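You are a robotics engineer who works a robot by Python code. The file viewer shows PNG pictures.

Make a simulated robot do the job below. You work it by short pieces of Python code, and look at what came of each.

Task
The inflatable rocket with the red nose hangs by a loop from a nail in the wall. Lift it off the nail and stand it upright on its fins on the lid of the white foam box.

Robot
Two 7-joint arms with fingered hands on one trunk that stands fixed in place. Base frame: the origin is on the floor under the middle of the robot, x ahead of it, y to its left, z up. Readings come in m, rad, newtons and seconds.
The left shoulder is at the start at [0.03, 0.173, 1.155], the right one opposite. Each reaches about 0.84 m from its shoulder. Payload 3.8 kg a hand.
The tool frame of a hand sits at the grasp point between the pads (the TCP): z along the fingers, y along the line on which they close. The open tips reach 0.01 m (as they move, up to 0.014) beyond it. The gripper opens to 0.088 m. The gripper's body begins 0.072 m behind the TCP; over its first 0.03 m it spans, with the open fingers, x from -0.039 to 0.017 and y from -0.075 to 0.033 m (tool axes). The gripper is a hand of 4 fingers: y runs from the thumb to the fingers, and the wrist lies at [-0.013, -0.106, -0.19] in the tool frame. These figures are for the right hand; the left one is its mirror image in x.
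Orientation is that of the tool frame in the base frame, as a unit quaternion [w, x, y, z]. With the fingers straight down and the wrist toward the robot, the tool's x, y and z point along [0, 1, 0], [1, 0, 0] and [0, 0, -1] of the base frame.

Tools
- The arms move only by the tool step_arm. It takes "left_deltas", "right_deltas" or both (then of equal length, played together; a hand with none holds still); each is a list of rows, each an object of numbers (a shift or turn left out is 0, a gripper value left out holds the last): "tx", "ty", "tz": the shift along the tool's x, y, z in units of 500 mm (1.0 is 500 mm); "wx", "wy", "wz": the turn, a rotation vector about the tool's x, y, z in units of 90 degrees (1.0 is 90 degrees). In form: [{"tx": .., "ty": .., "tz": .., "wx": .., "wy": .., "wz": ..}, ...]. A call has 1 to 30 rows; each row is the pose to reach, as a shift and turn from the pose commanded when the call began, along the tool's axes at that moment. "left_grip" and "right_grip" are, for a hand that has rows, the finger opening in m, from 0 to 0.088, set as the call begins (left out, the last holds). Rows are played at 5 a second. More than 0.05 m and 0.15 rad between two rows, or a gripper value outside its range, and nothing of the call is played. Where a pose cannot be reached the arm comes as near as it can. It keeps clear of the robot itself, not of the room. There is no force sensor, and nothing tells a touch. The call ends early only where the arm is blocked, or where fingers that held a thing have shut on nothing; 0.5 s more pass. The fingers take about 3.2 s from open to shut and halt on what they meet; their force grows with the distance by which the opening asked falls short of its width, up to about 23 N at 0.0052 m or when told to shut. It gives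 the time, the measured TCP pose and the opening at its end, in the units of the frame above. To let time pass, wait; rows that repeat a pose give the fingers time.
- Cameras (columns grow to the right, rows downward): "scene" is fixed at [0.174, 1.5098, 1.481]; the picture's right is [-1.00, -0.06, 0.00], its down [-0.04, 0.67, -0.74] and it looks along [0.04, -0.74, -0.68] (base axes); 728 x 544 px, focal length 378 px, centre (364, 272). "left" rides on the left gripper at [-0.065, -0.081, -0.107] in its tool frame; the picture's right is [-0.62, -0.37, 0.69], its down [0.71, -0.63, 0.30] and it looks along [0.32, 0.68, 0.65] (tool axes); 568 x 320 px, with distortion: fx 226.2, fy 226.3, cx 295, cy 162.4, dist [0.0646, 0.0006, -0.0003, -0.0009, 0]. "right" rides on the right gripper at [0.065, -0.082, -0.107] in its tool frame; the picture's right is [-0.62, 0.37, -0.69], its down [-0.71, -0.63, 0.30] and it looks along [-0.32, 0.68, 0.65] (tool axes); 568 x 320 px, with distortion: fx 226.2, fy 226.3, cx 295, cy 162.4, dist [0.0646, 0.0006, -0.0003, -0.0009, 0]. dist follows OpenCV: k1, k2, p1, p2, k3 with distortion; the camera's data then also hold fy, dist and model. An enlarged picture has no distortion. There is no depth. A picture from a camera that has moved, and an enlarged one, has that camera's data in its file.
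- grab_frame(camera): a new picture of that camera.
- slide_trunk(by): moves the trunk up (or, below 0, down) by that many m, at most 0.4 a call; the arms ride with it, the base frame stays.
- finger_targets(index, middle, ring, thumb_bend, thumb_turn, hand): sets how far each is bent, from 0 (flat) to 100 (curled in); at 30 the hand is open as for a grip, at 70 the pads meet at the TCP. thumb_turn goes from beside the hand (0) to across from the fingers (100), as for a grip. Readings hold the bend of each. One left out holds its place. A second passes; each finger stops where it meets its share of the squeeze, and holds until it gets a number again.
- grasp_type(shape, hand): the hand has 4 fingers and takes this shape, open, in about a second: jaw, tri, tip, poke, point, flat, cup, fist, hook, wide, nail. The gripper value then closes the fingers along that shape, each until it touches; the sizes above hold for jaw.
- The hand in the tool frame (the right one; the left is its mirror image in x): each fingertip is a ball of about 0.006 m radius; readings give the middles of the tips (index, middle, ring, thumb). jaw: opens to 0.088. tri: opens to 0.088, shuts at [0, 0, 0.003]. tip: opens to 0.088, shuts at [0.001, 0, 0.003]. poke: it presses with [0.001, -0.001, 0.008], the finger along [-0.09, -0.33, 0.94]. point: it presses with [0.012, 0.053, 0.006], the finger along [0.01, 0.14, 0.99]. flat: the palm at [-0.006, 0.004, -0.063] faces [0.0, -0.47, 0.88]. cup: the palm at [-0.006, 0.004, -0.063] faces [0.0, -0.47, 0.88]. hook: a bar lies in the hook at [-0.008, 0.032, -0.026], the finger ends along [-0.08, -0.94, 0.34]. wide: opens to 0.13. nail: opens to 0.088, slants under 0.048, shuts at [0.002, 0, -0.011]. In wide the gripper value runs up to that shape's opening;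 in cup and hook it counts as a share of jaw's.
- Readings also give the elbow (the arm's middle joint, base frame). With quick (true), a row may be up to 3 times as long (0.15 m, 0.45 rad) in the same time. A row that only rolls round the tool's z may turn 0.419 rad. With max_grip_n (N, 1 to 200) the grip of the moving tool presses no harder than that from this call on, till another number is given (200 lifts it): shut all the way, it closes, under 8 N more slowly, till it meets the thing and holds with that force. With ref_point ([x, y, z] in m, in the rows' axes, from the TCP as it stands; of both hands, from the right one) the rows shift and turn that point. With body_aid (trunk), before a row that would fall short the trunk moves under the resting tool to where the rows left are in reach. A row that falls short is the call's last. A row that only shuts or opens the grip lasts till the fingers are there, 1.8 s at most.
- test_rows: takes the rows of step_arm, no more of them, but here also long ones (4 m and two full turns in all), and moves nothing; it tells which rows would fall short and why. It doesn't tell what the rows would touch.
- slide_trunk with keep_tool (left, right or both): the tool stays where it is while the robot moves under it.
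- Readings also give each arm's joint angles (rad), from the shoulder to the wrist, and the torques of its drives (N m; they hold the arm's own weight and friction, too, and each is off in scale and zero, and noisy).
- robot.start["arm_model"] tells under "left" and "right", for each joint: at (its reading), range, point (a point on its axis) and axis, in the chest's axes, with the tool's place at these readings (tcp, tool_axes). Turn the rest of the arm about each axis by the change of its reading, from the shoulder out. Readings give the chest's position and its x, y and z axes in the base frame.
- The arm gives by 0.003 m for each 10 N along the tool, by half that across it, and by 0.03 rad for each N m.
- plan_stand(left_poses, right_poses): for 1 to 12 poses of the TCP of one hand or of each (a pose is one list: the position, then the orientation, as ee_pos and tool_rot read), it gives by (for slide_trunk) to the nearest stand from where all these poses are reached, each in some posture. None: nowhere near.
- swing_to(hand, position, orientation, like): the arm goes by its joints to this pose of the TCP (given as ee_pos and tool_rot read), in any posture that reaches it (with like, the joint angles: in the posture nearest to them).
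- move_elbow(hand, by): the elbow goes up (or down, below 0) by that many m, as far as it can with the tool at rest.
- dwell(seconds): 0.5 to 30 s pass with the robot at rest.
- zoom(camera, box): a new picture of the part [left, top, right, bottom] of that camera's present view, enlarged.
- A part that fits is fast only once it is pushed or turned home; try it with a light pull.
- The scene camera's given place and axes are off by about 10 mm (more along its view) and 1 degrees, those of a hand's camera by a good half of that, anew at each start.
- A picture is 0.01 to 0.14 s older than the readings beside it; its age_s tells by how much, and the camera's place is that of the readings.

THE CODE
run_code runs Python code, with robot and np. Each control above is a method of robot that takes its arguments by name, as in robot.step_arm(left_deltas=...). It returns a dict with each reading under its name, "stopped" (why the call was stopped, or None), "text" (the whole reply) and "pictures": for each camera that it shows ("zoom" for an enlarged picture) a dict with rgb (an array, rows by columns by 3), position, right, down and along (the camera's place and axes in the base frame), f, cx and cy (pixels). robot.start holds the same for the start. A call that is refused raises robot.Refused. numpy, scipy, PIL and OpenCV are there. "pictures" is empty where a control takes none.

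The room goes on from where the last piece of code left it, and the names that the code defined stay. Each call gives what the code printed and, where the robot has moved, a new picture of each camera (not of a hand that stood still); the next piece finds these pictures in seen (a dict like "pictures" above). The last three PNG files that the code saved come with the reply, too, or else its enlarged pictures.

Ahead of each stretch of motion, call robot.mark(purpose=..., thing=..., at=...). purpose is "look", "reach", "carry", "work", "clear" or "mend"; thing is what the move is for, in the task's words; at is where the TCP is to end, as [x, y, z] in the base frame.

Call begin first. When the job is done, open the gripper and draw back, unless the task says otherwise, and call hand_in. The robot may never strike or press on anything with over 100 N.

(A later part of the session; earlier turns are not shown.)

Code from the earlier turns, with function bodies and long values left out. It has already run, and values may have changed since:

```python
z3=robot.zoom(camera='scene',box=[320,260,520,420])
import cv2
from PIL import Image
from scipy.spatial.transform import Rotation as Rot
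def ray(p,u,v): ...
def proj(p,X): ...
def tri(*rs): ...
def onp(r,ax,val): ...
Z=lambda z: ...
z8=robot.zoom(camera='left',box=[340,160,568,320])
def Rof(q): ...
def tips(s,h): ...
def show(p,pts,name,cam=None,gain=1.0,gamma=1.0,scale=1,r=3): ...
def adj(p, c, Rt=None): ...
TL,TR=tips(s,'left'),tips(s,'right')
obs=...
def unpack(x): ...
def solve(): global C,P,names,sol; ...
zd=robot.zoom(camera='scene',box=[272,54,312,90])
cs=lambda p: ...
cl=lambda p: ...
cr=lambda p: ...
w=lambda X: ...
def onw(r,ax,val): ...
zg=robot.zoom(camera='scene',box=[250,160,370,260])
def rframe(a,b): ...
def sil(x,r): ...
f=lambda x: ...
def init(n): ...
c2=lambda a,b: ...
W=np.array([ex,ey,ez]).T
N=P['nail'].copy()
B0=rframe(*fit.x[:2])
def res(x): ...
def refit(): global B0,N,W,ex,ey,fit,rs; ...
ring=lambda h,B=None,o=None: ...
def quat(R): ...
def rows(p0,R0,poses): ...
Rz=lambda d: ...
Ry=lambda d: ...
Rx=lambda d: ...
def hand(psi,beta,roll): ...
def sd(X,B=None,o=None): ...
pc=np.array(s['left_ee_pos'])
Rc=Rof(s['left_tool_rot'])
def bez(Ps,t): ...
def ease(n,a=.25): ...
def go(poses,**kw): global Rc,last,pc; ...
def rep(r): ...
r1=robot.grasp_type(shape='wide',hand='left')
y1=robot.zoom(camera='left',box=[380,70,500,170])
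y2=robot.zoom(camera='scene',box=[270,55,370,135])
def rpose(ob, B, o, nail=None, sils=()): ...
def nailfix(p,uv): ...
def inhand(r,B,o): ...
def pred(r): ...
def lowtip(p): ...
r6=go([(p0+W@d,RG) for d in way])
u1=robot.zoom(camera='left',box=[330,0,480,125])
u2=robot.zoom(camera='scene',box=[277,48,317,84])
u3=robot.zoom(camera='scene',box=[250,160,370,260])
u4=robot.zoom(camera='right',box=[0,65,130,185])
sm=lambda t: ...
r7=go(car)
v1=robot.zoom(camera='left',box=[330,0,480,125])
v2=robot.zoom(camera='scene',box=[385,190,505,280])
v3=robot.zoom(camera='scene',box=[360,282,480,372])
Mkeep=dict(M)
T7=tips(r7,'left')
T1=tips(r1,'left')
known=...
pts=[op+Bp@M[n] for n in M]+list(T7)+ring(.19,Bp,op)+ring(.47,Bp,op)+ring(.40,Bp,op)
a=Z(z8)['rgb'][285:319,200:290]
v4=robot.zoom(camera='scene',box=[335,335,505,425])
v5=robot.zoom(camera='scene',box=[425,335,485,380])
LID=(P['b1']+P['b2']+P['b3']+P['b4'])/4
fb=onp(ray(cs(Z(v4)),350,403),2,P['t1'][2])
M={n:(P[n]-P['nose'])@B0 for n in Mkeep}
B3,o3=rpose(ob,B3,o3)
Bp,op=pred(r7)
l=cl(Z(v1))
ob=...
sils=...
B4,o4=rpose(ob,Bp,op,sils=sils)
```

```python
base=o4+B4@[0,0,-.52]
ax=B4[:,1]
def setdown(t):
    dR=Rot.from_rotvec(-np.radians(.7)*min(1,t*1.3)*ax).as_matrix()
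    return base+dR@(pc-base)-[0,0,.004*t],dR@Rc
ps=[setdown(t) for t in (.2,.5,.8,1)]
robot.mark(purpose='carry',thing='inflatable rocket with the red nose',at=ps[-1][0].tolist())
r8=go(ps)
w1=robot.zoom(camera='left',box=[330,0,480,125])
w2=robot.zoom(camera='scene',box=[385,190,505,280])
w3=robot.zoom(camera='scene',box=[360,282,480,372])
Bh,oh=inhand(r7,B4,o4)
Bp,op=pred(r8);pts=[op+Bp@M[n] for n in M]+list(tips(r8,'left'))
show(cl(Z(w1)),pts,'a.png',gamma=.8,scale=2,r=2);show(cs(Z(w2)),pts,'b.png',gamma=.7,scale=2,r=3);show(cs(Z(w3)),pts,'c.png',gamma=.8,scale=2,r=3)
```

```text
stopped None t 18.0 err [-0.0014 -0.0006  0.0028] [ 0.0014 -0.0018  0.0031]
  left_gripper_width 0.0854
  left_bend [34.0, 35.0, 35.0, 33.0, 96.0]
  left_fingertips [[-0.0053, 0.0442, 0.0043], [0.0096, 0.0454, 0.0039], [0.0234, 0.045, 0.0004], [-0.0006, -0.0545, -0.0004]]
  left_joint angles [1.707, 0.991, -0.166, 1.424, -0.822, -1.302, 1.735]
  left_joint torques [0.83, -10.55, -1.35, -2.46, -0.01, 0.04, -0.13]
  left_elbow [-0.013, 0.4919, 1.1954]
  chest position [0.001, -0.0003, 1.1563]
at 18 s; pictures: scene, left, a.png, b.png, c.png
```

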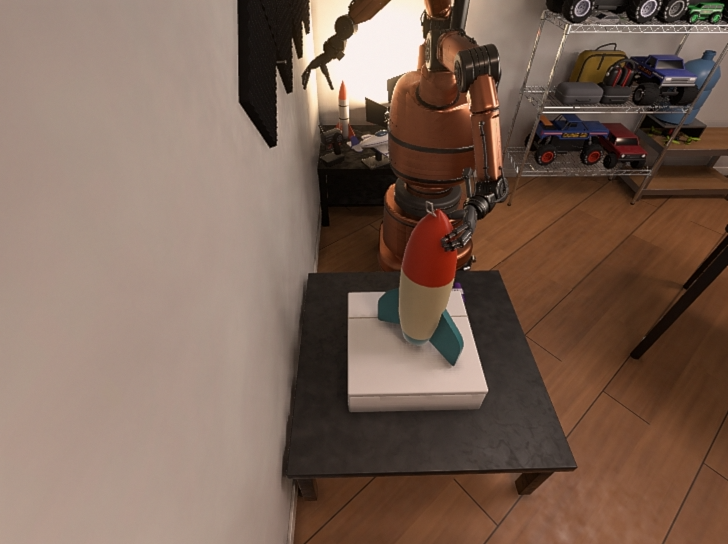

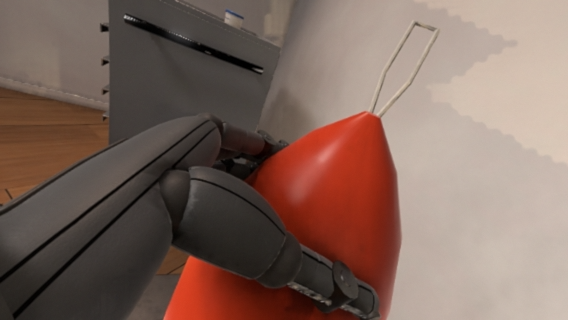

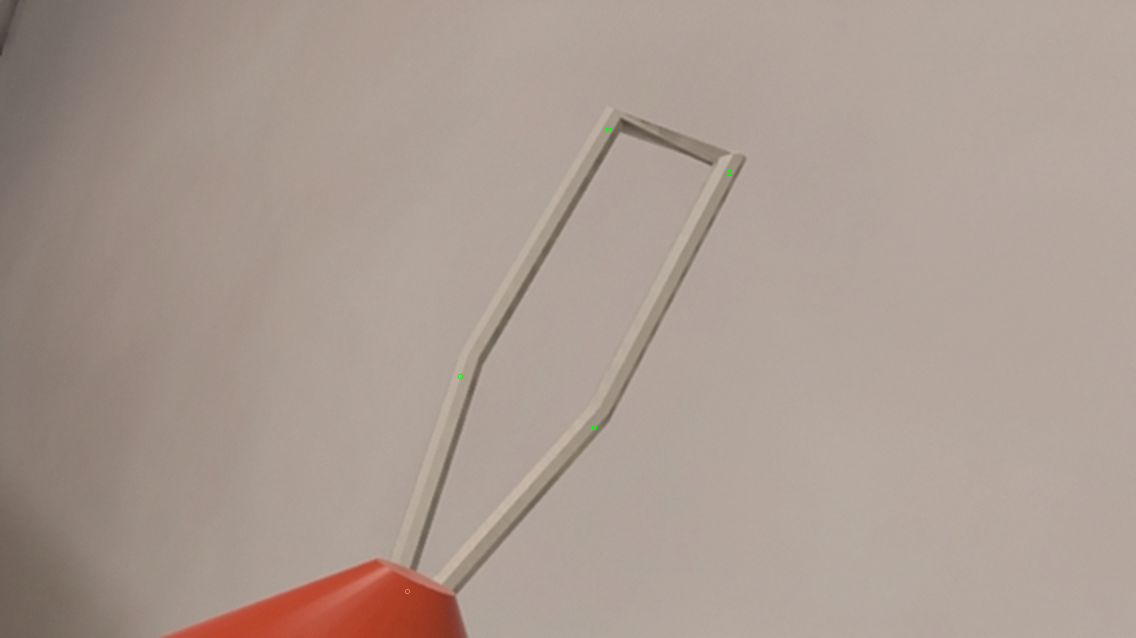

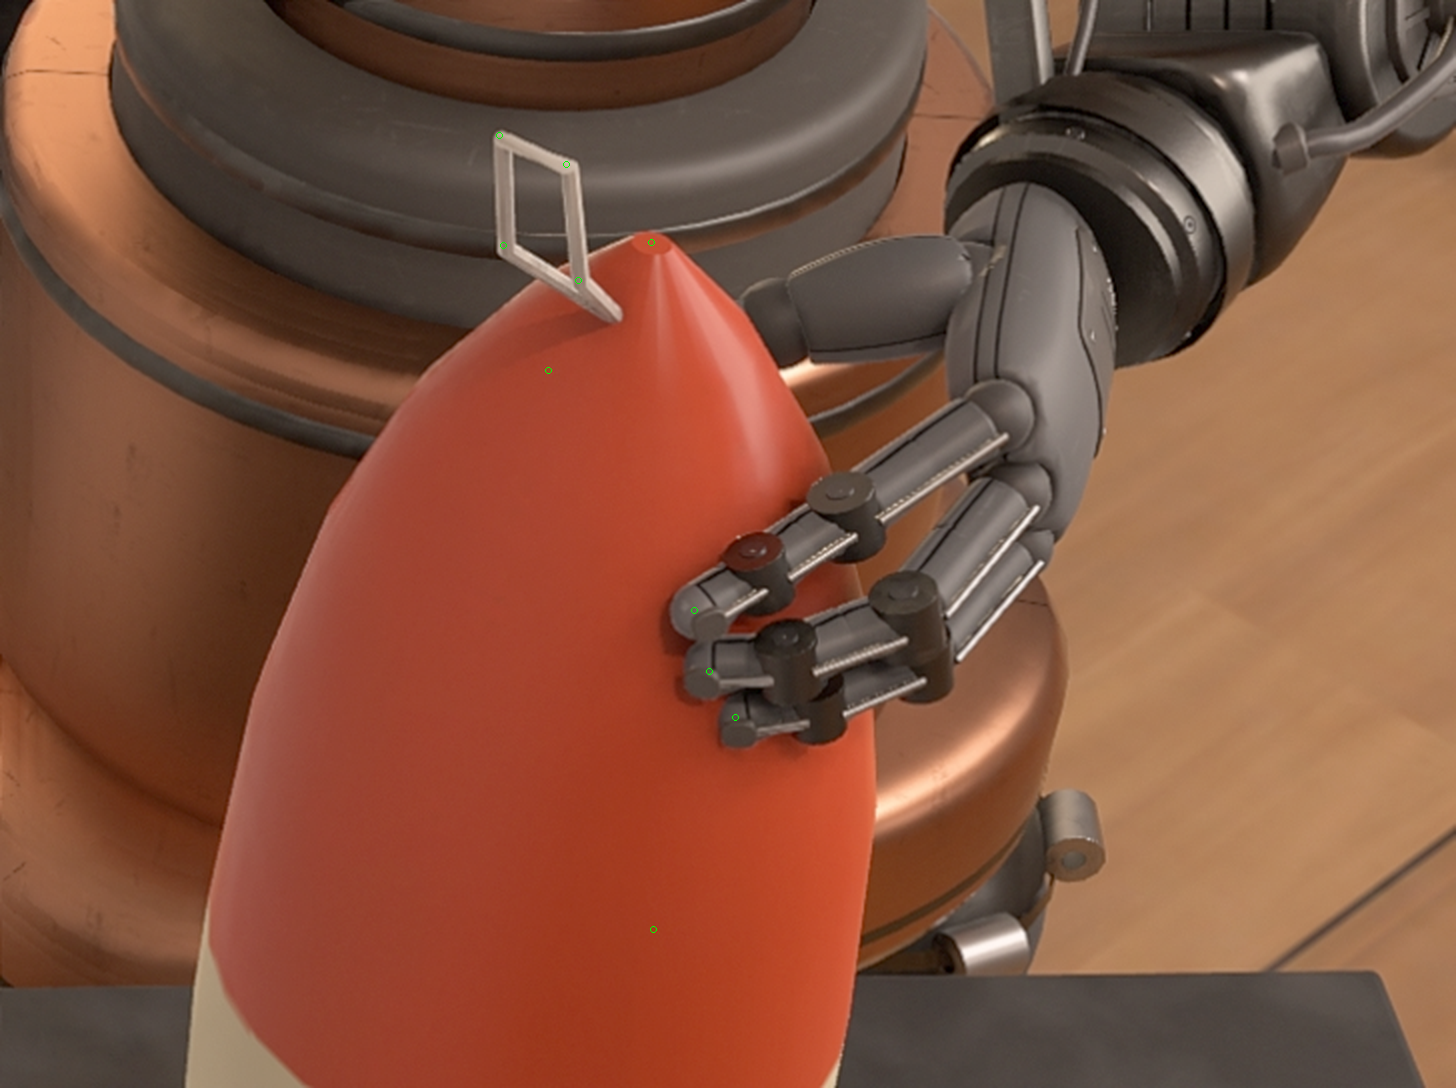

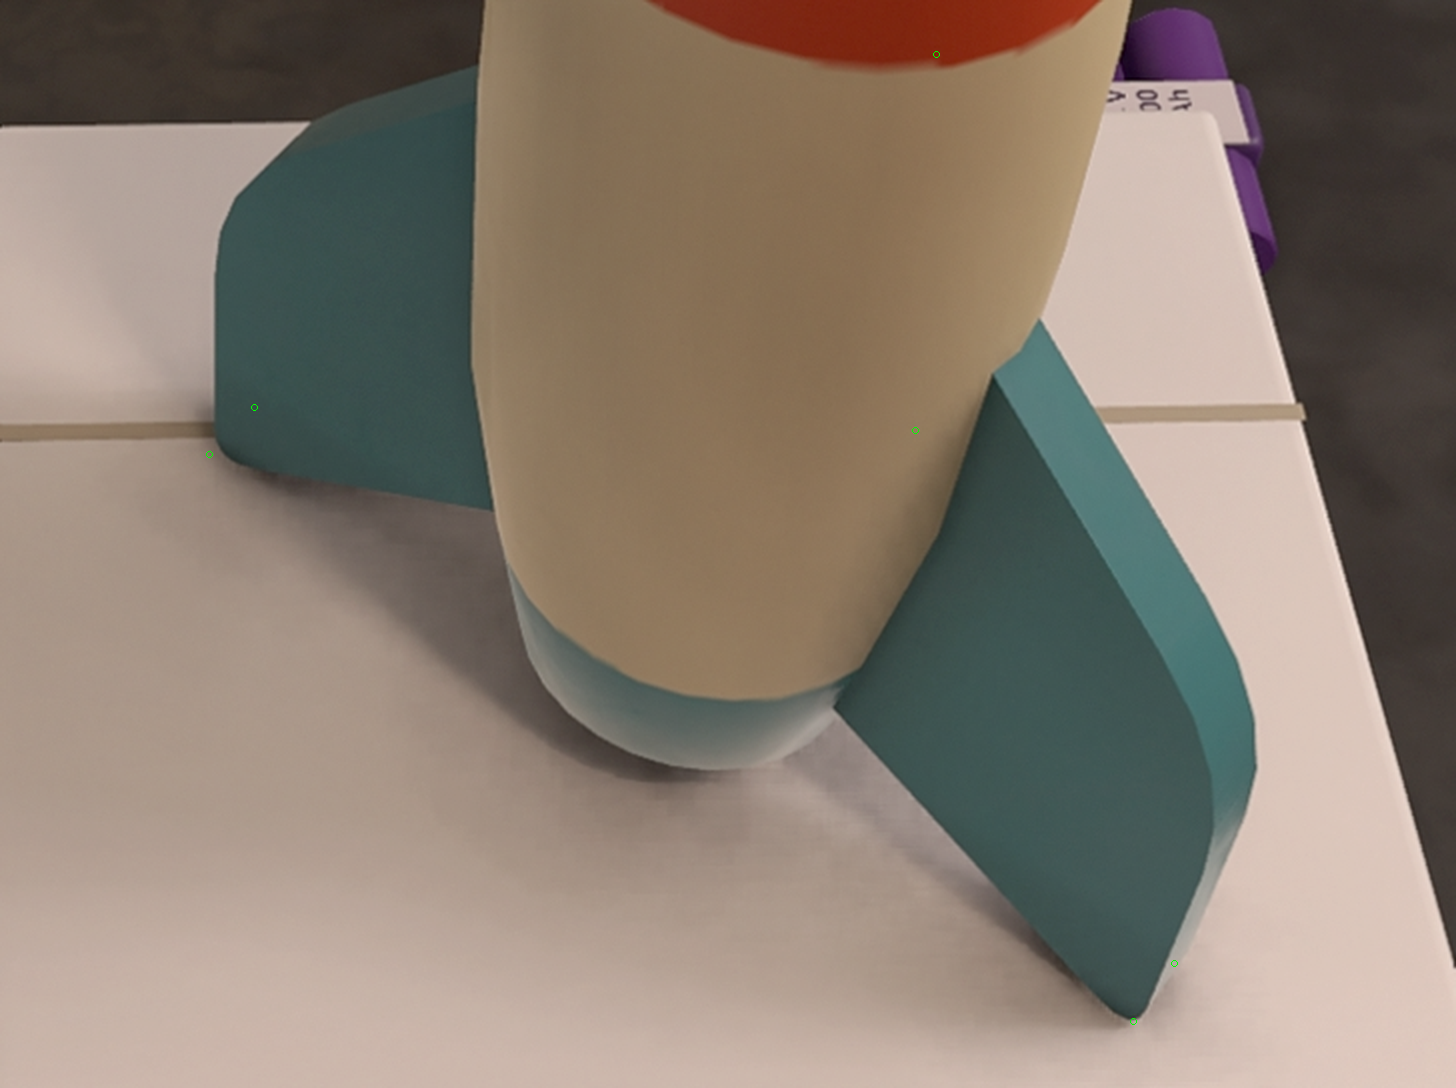

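```python
robot.mark(purpose='clear',thing='inflatable rocket with the red nose',at=pc.tolist())
r9=go([(pc,Rc)],left_grip=0.12)
x2=robot.zoom(camera='scene',box=[385,190,505,280])
x3=robot.zoom(camera='scene',box=[360,282,480,372])
x1=robot.zoom(camera='left',box=[170,90,450,320])
show(cl(Z(x1)),[],'a.png',gamma=.7,scale=2,r=2);show(cs(Z(x2)),pts,'b.png',gamma=.7,scale=2,r=3);show(cs(Z(x3)),pts,'c.png',gamma=.8,scale=2,r=3)
```

```text
stopped None t 19.2 err [-0.0002 -0.0001 -0.0002] [-0.0037  0.0005 -0.0003]
  left_gripper_width 0.1209
  left_bend [18.0, 19.0, 17.0, 0.0, 100.0]
  left_fingertips [[-0.0053, 0.0647, -0.0083], [0.0094, 0.0665, -0.0067], [0.0233, 0.0663, -0.0101], [-0.0004, -0.0662, -0.0089]]
  left_joint angles [1.707, 0.997, -0.166, 1.422, -0.822, -1.3, 1.735]
  left_joint torques [1.07, -12.83, -1.23, -3.39, 0.28, -0.51, -0.04]
  left_elbow [-0.0162, 0.494, 1.1924]
  chest position [0.0, 0.001, 1.1555]
at 19 s; pictures: scene, left, a.png, b.png, c.png
```

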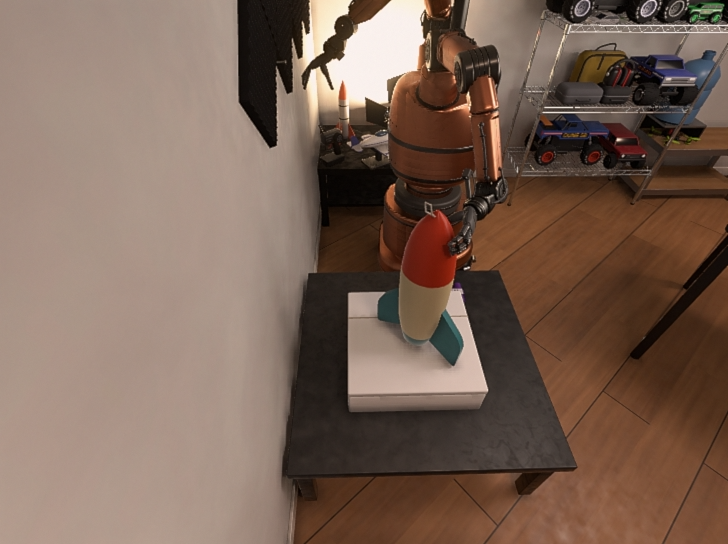

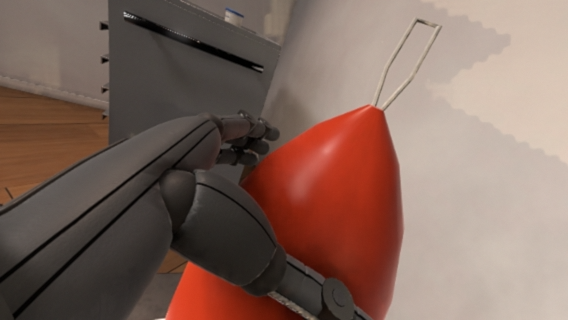

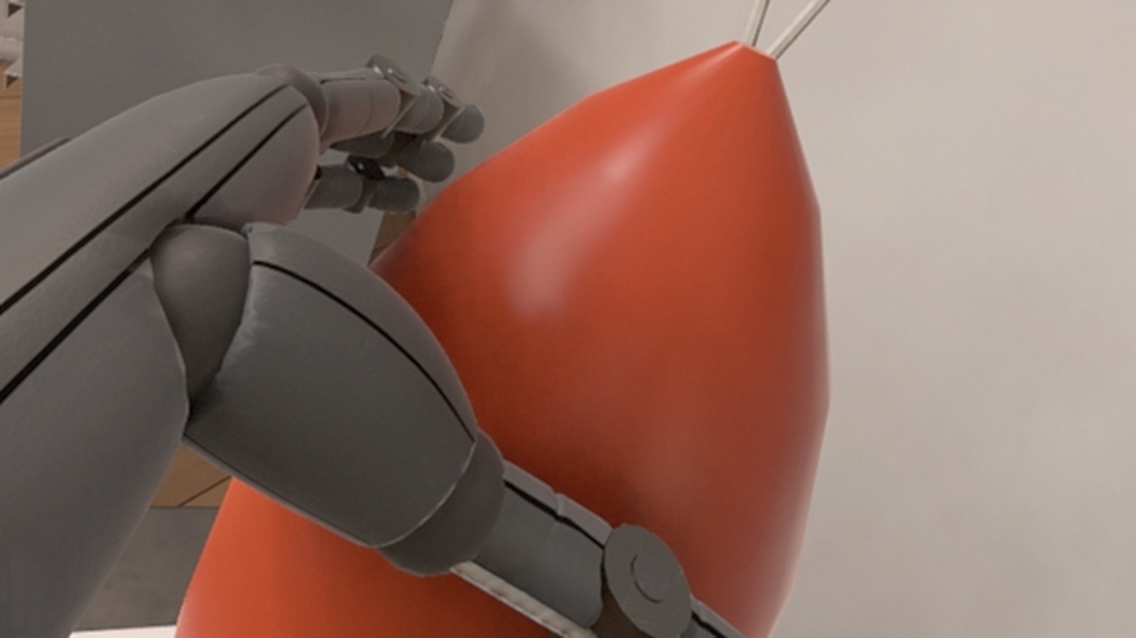

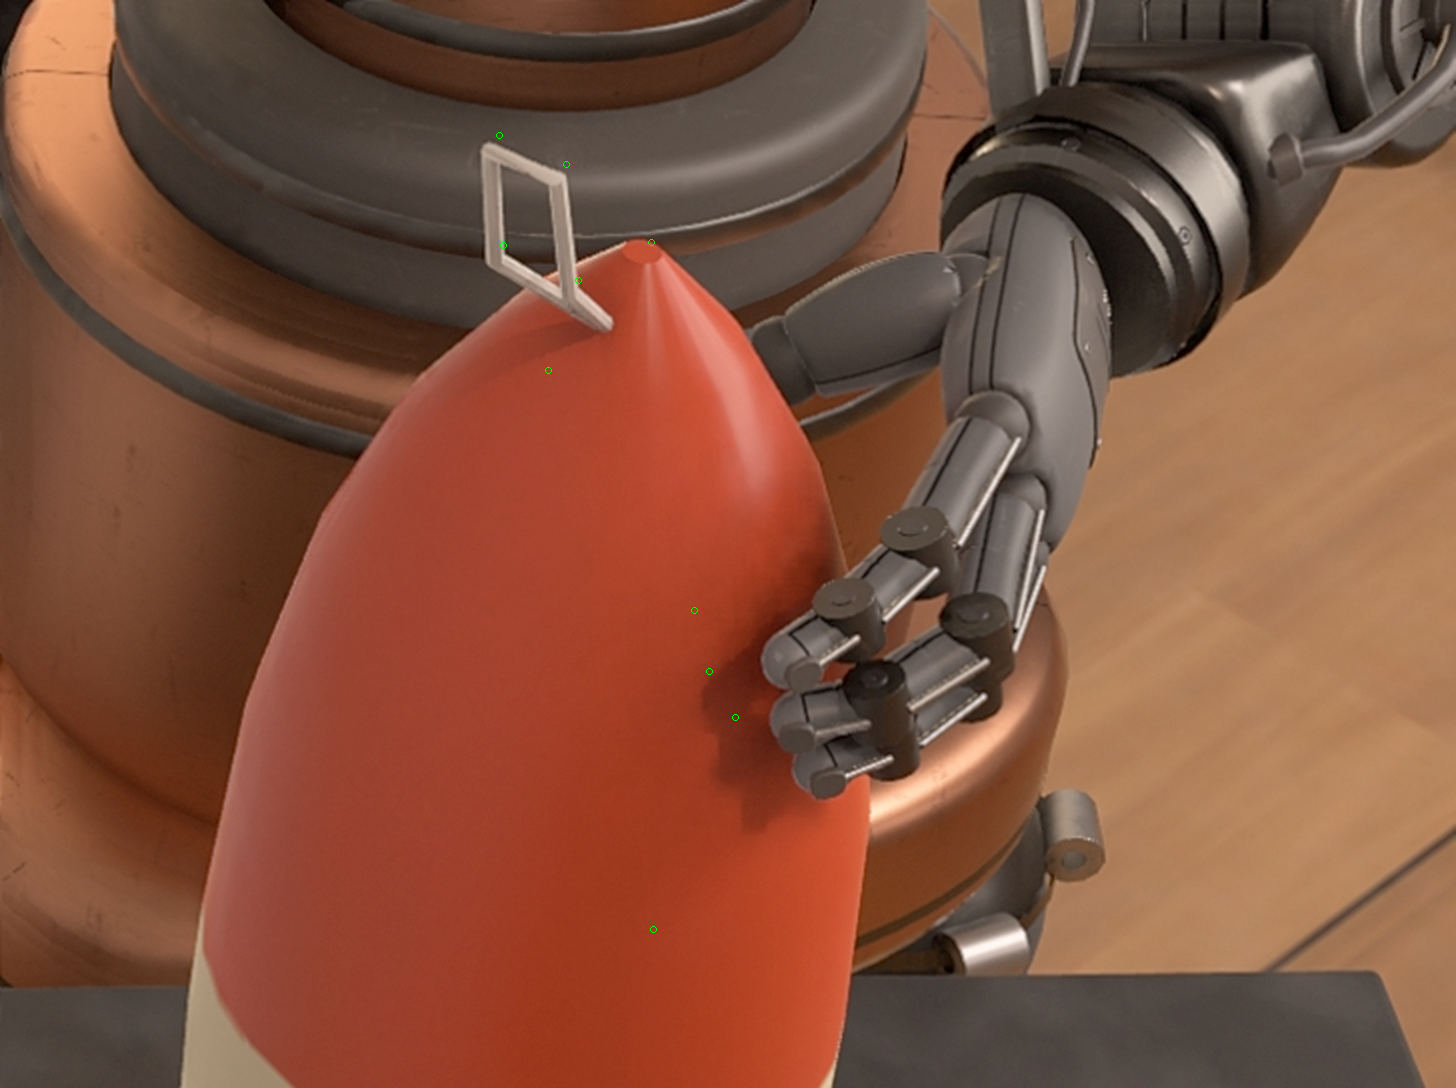

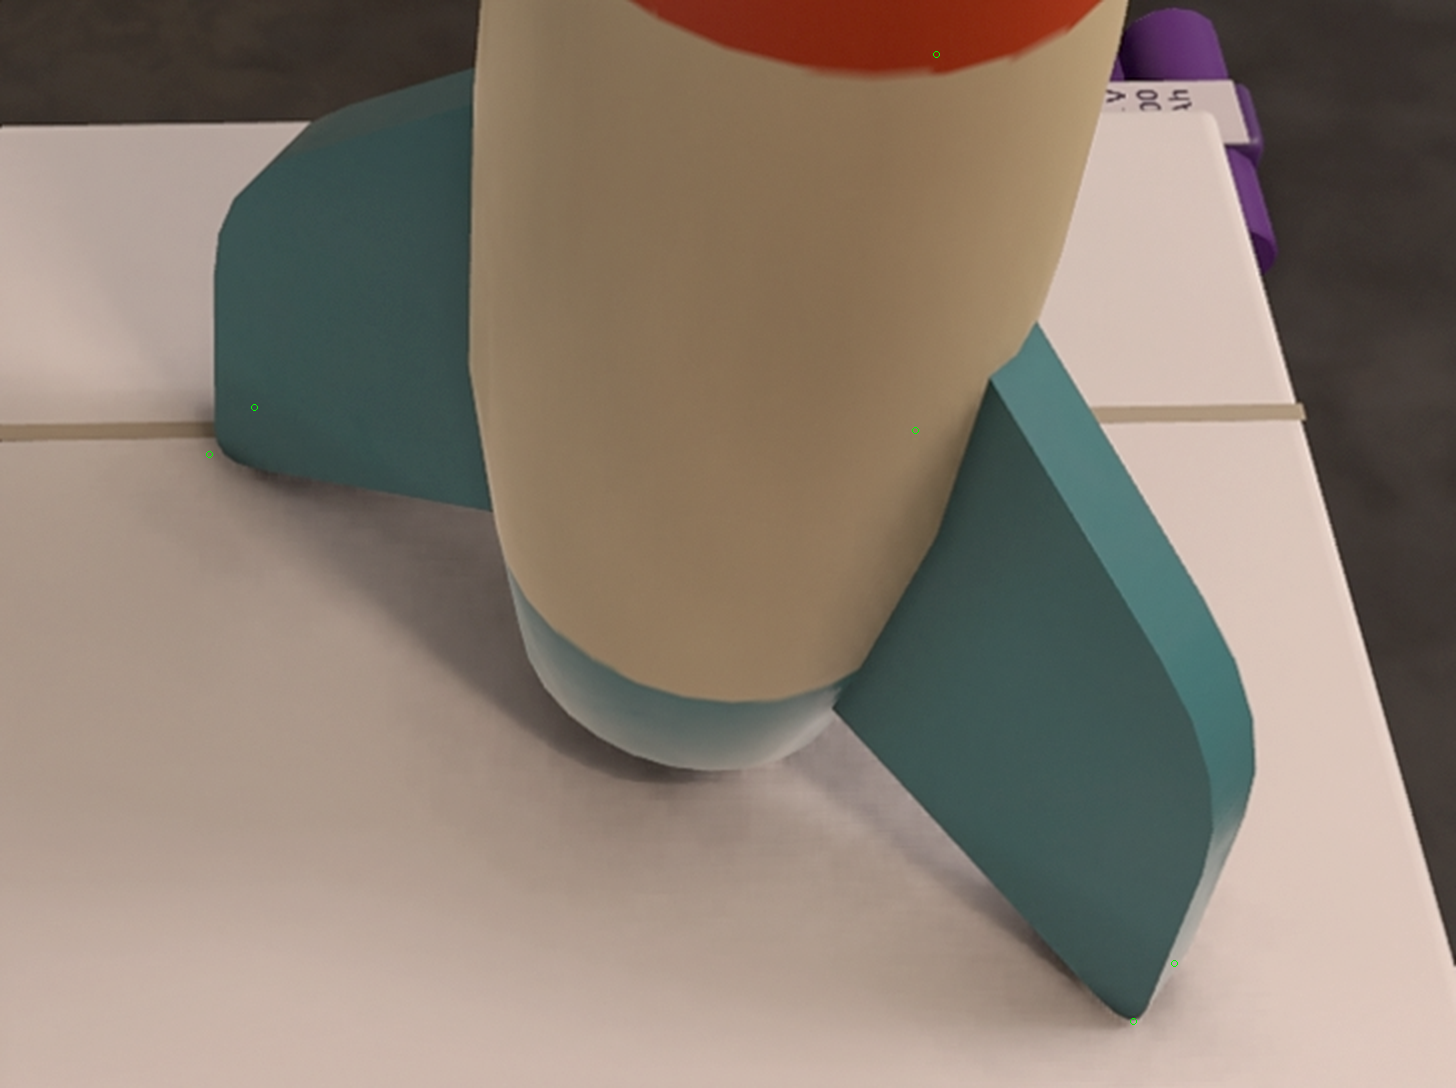

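```python
x4=robot.zoom(camera='scene',box=[385,190,505,280])
show(cs(Z(x4)),pts,'b.png',gamma=.7,scale=2,r=3)
tw=np.array(r9['left_fingertips']);hw=np.r_[tw,[[0,-.058,-.027],[0,-.046,-.052],[.031,.06,-.042],[.031,.03,-.065],[.039,0,-.065]]]
E=pc-.13*Rc[:,2]+[0,0,.045]
ret=[(pc+(E-pc)*t,Rc) for t in ease(8,.35)]
oo=op+Bp@[.002,0,0]
print([round(float(sd(hw@R.T+p,Bp,oo).min()-.007),4) for p,R in [(pc,Rc)]+ret])
print(robot.test_rows(left_deltas=rows(pc,Rc,ret))['text'])
```

```text
[0.0056, 0.0079, 0.0159, 0.0322, 0.0546, 0.0794, 0.1025, 0.1167, 0.1214]
every row is in reach
left fingertips at the last pose, as now bent (base frame): [[-0.087, 0.803, 1.004], [-0.091, 0.804, 0.99], [-0.098, 0.804, 0.978], [-0.053, 0.677, 0.984]]
at 19 s; pictures: scene, b.png
```

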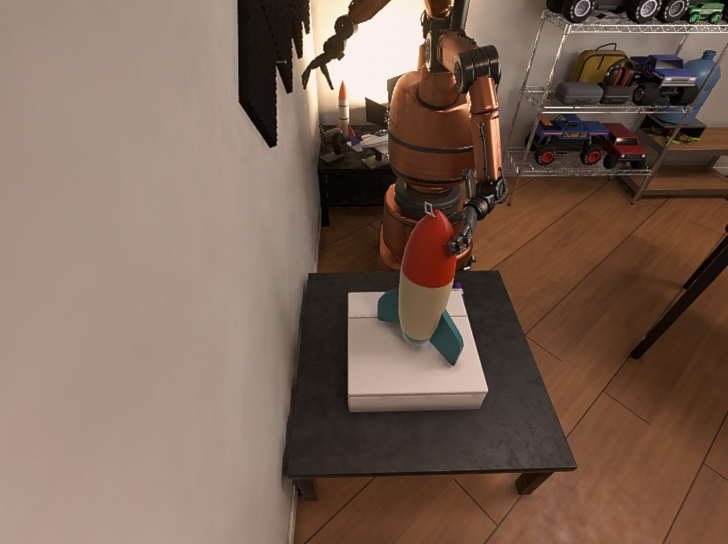

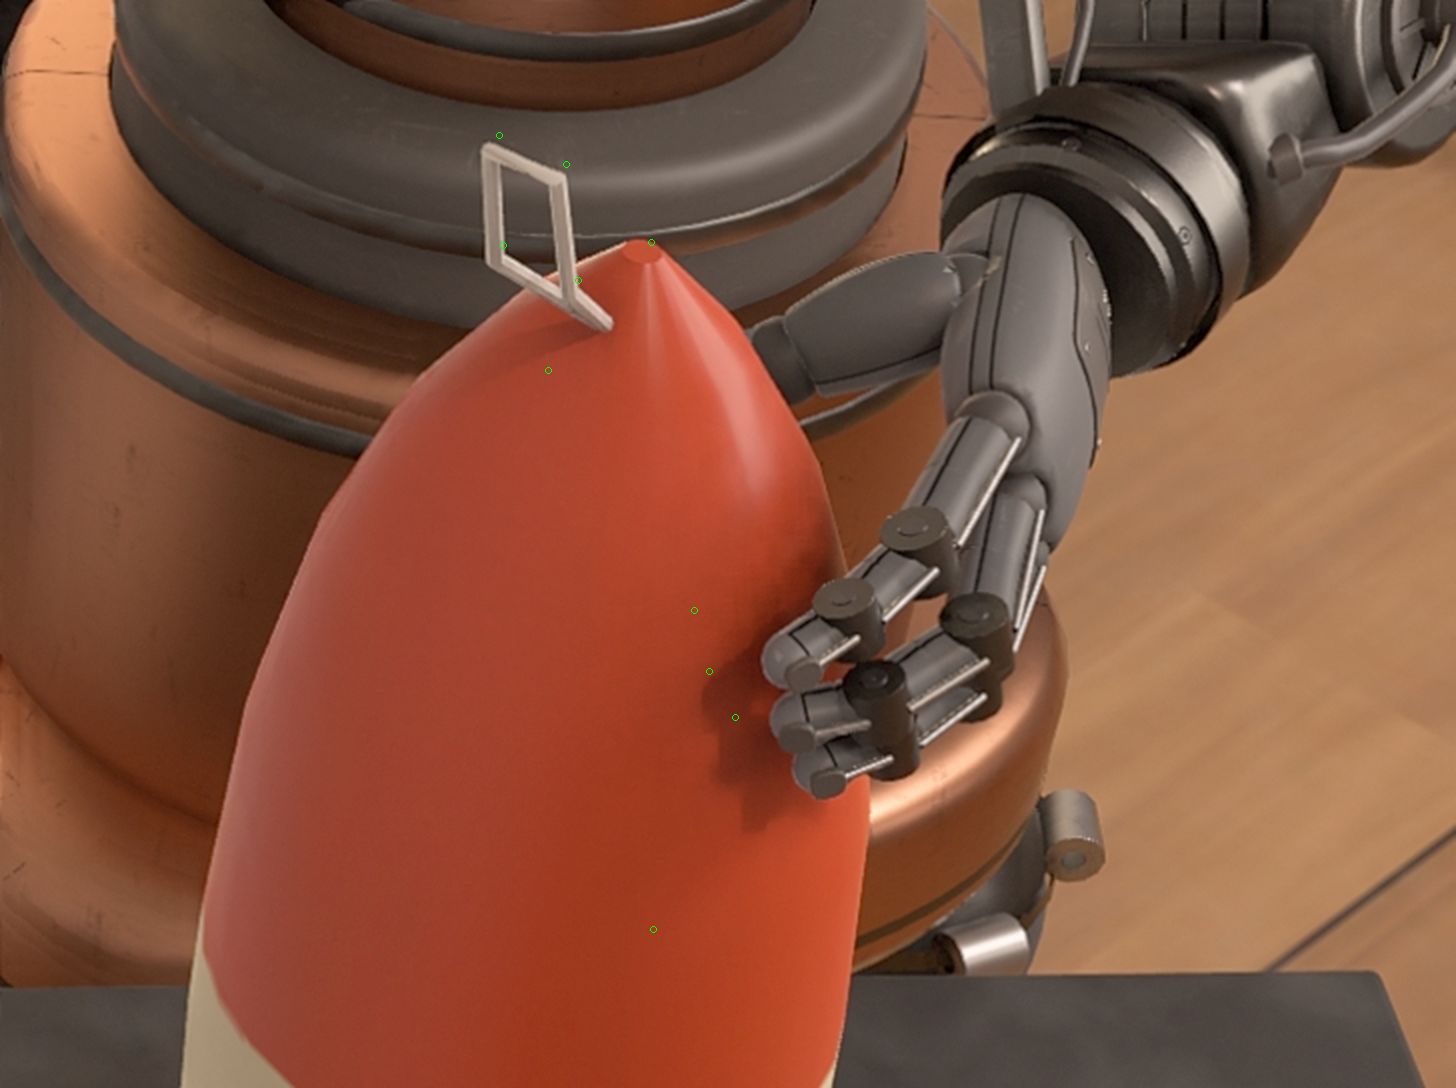

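```python
robot.dwell(seconds=1.0)
x5=robot.zoom(camera='scene',box=[385,190,505,280])
g=lambda z:cv2.cvtColor(Z(z)['rgb'],cv2.COLOR_RGB2GRAY)
def nshift(z):
    m=cv2.matchTemplate(g(z),g(x4)[68:170,236:340],cv2.TM_CCOEFF_NORMED);_,sc,_,loc=cv2.minMaxLoc(m);return loc[0]-236,loc[1]-68,sc
d=nshift(x5);print(d)
if abs(d[0])+abs(d[1])<=2 and d[2]>.9:
    robot.mark(purpose='clear',thing='inflatable rocket with the red nose',at=E.tolist())
    r10=go(ret,left_grip=0.13)
    x6=robot.zoom(camera='scene',box=[385,190,505,280]);print(nshift(x6))
    x7=robot.zoom(camera='scene',box=[280,170,600,420]);show(Z(x7),[],'a.png',scale=2)
```

```text
(8, -6, 0.9020916223526001)
at 20 s; pictures: scene, 087_zoom.png
```

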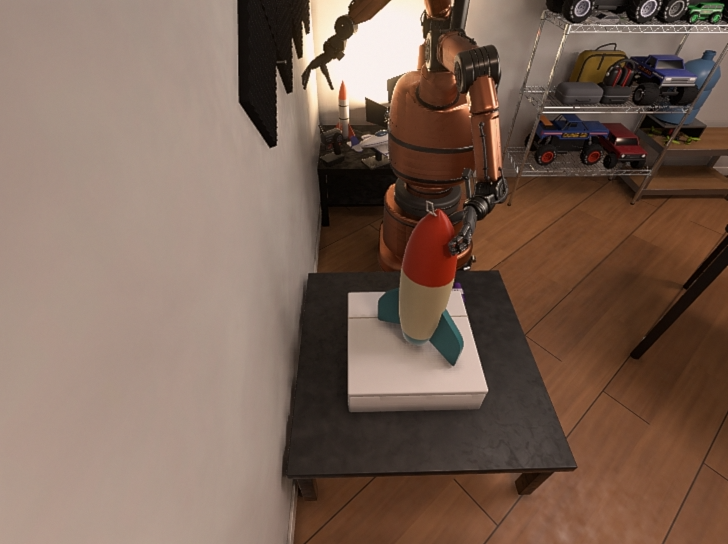

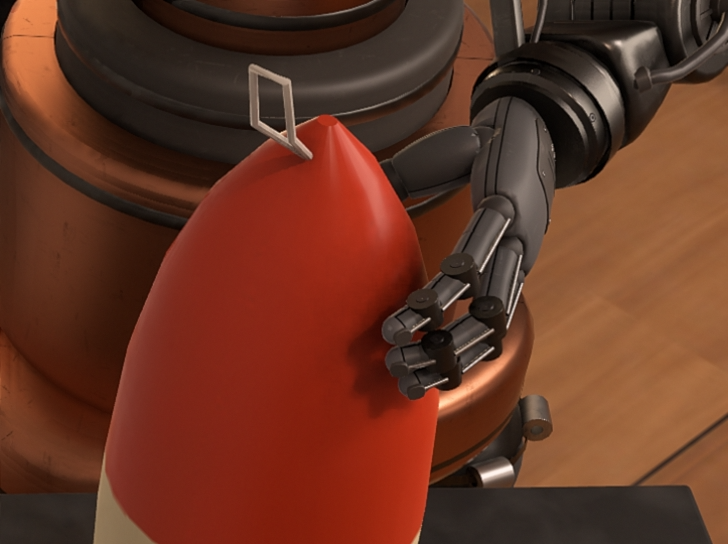

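```python
robot.dwell(seconds=1.5)
x4=x5
x5=robot.zoom(camera='scene',box=[385,190,505,280])
d=nshift(x5);print(d)
if abs(d[0])+abs(d[1])<=2 and d[2]>.9:
    robot.mark(purpose='clear',thing='inflatable rocket with the red nose',at=E.tolist())
    r10=go(ret,left_grip=0.13)
    x6=robot.zoom(camera='scene',box=[385,190,505,280]);print(nshift(x6))
    x7=robot.zoom(camera='scene',box=[280,170,600,420]);show(Z(x7),[],'a.png',scale=2)
```

```text
(0, 0, 0.9995261430740356)
stopped None t 23.7 err [-0.0002  0.0004 -0.0011] [-0.0037  0.0005 -0.0003]
  left_gripper_width 0.1294
  left_bend [13.0, 15.0, 12.0, 0.0, 100.0]
  left_fingertips [[-0.0049, 0.0698, -0.0131], [0.0087, 0.0713, -0.0108], [0.0227, 0.0708, -0.0144], [-0.0001, -0.0714, -0.0138]]
  left_joint angles [1.901, 0.84, -0.267, 1.52, -1.014, -1.475, 1.897]
  left_joint torques [2.23, -12.06, -2.01, -3.61, 0.38, -0.45, -0.08]
  left_elbow [-0.0637, 0.4693, 1.2513]
  chest position [0.0, 0.001, 1.1555]
(0, 0, 0.9953416585922241)
at 24 s; pictures: scene, left, a.png
```

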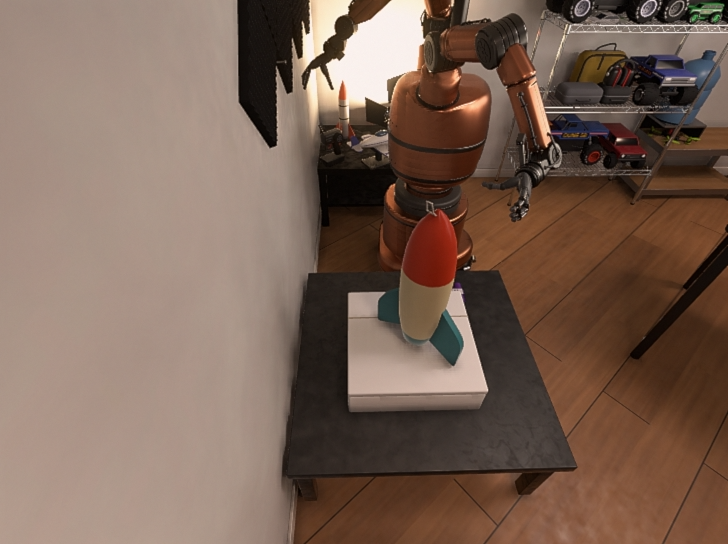

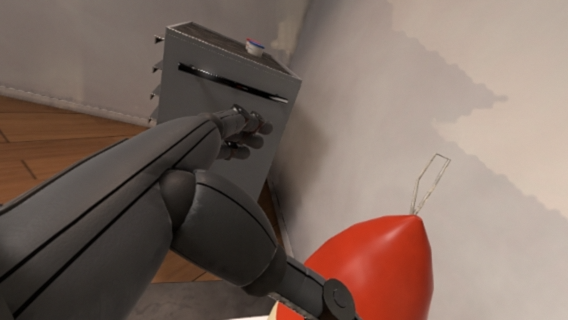

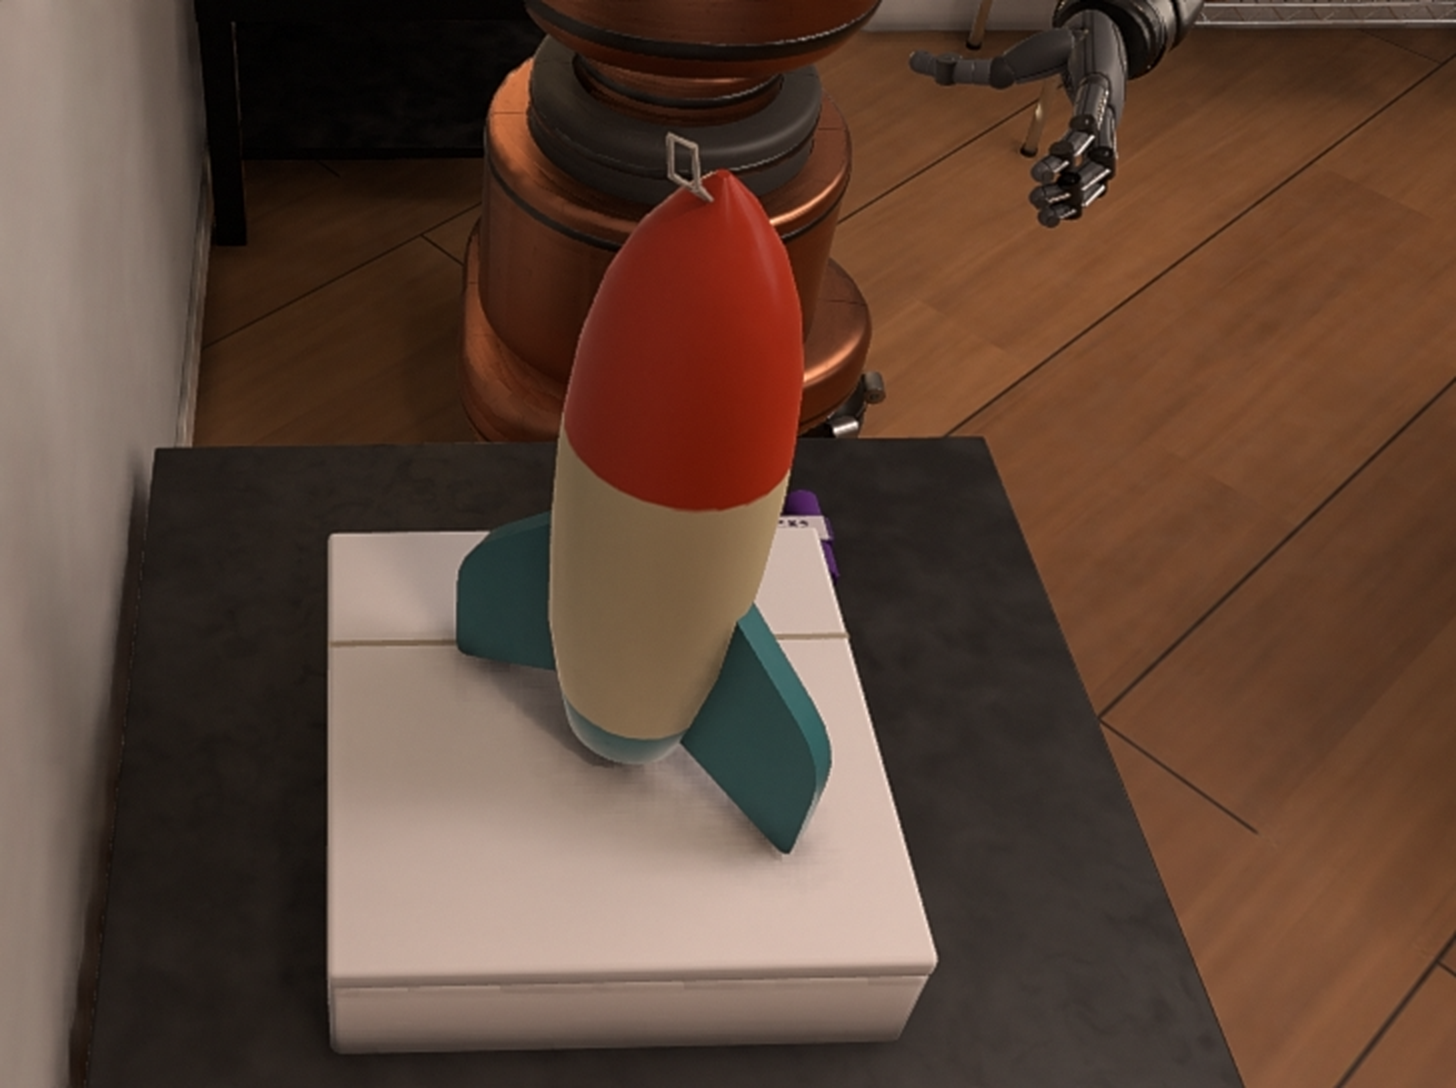

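Request:
hand_in()

```text
Handed in.
```

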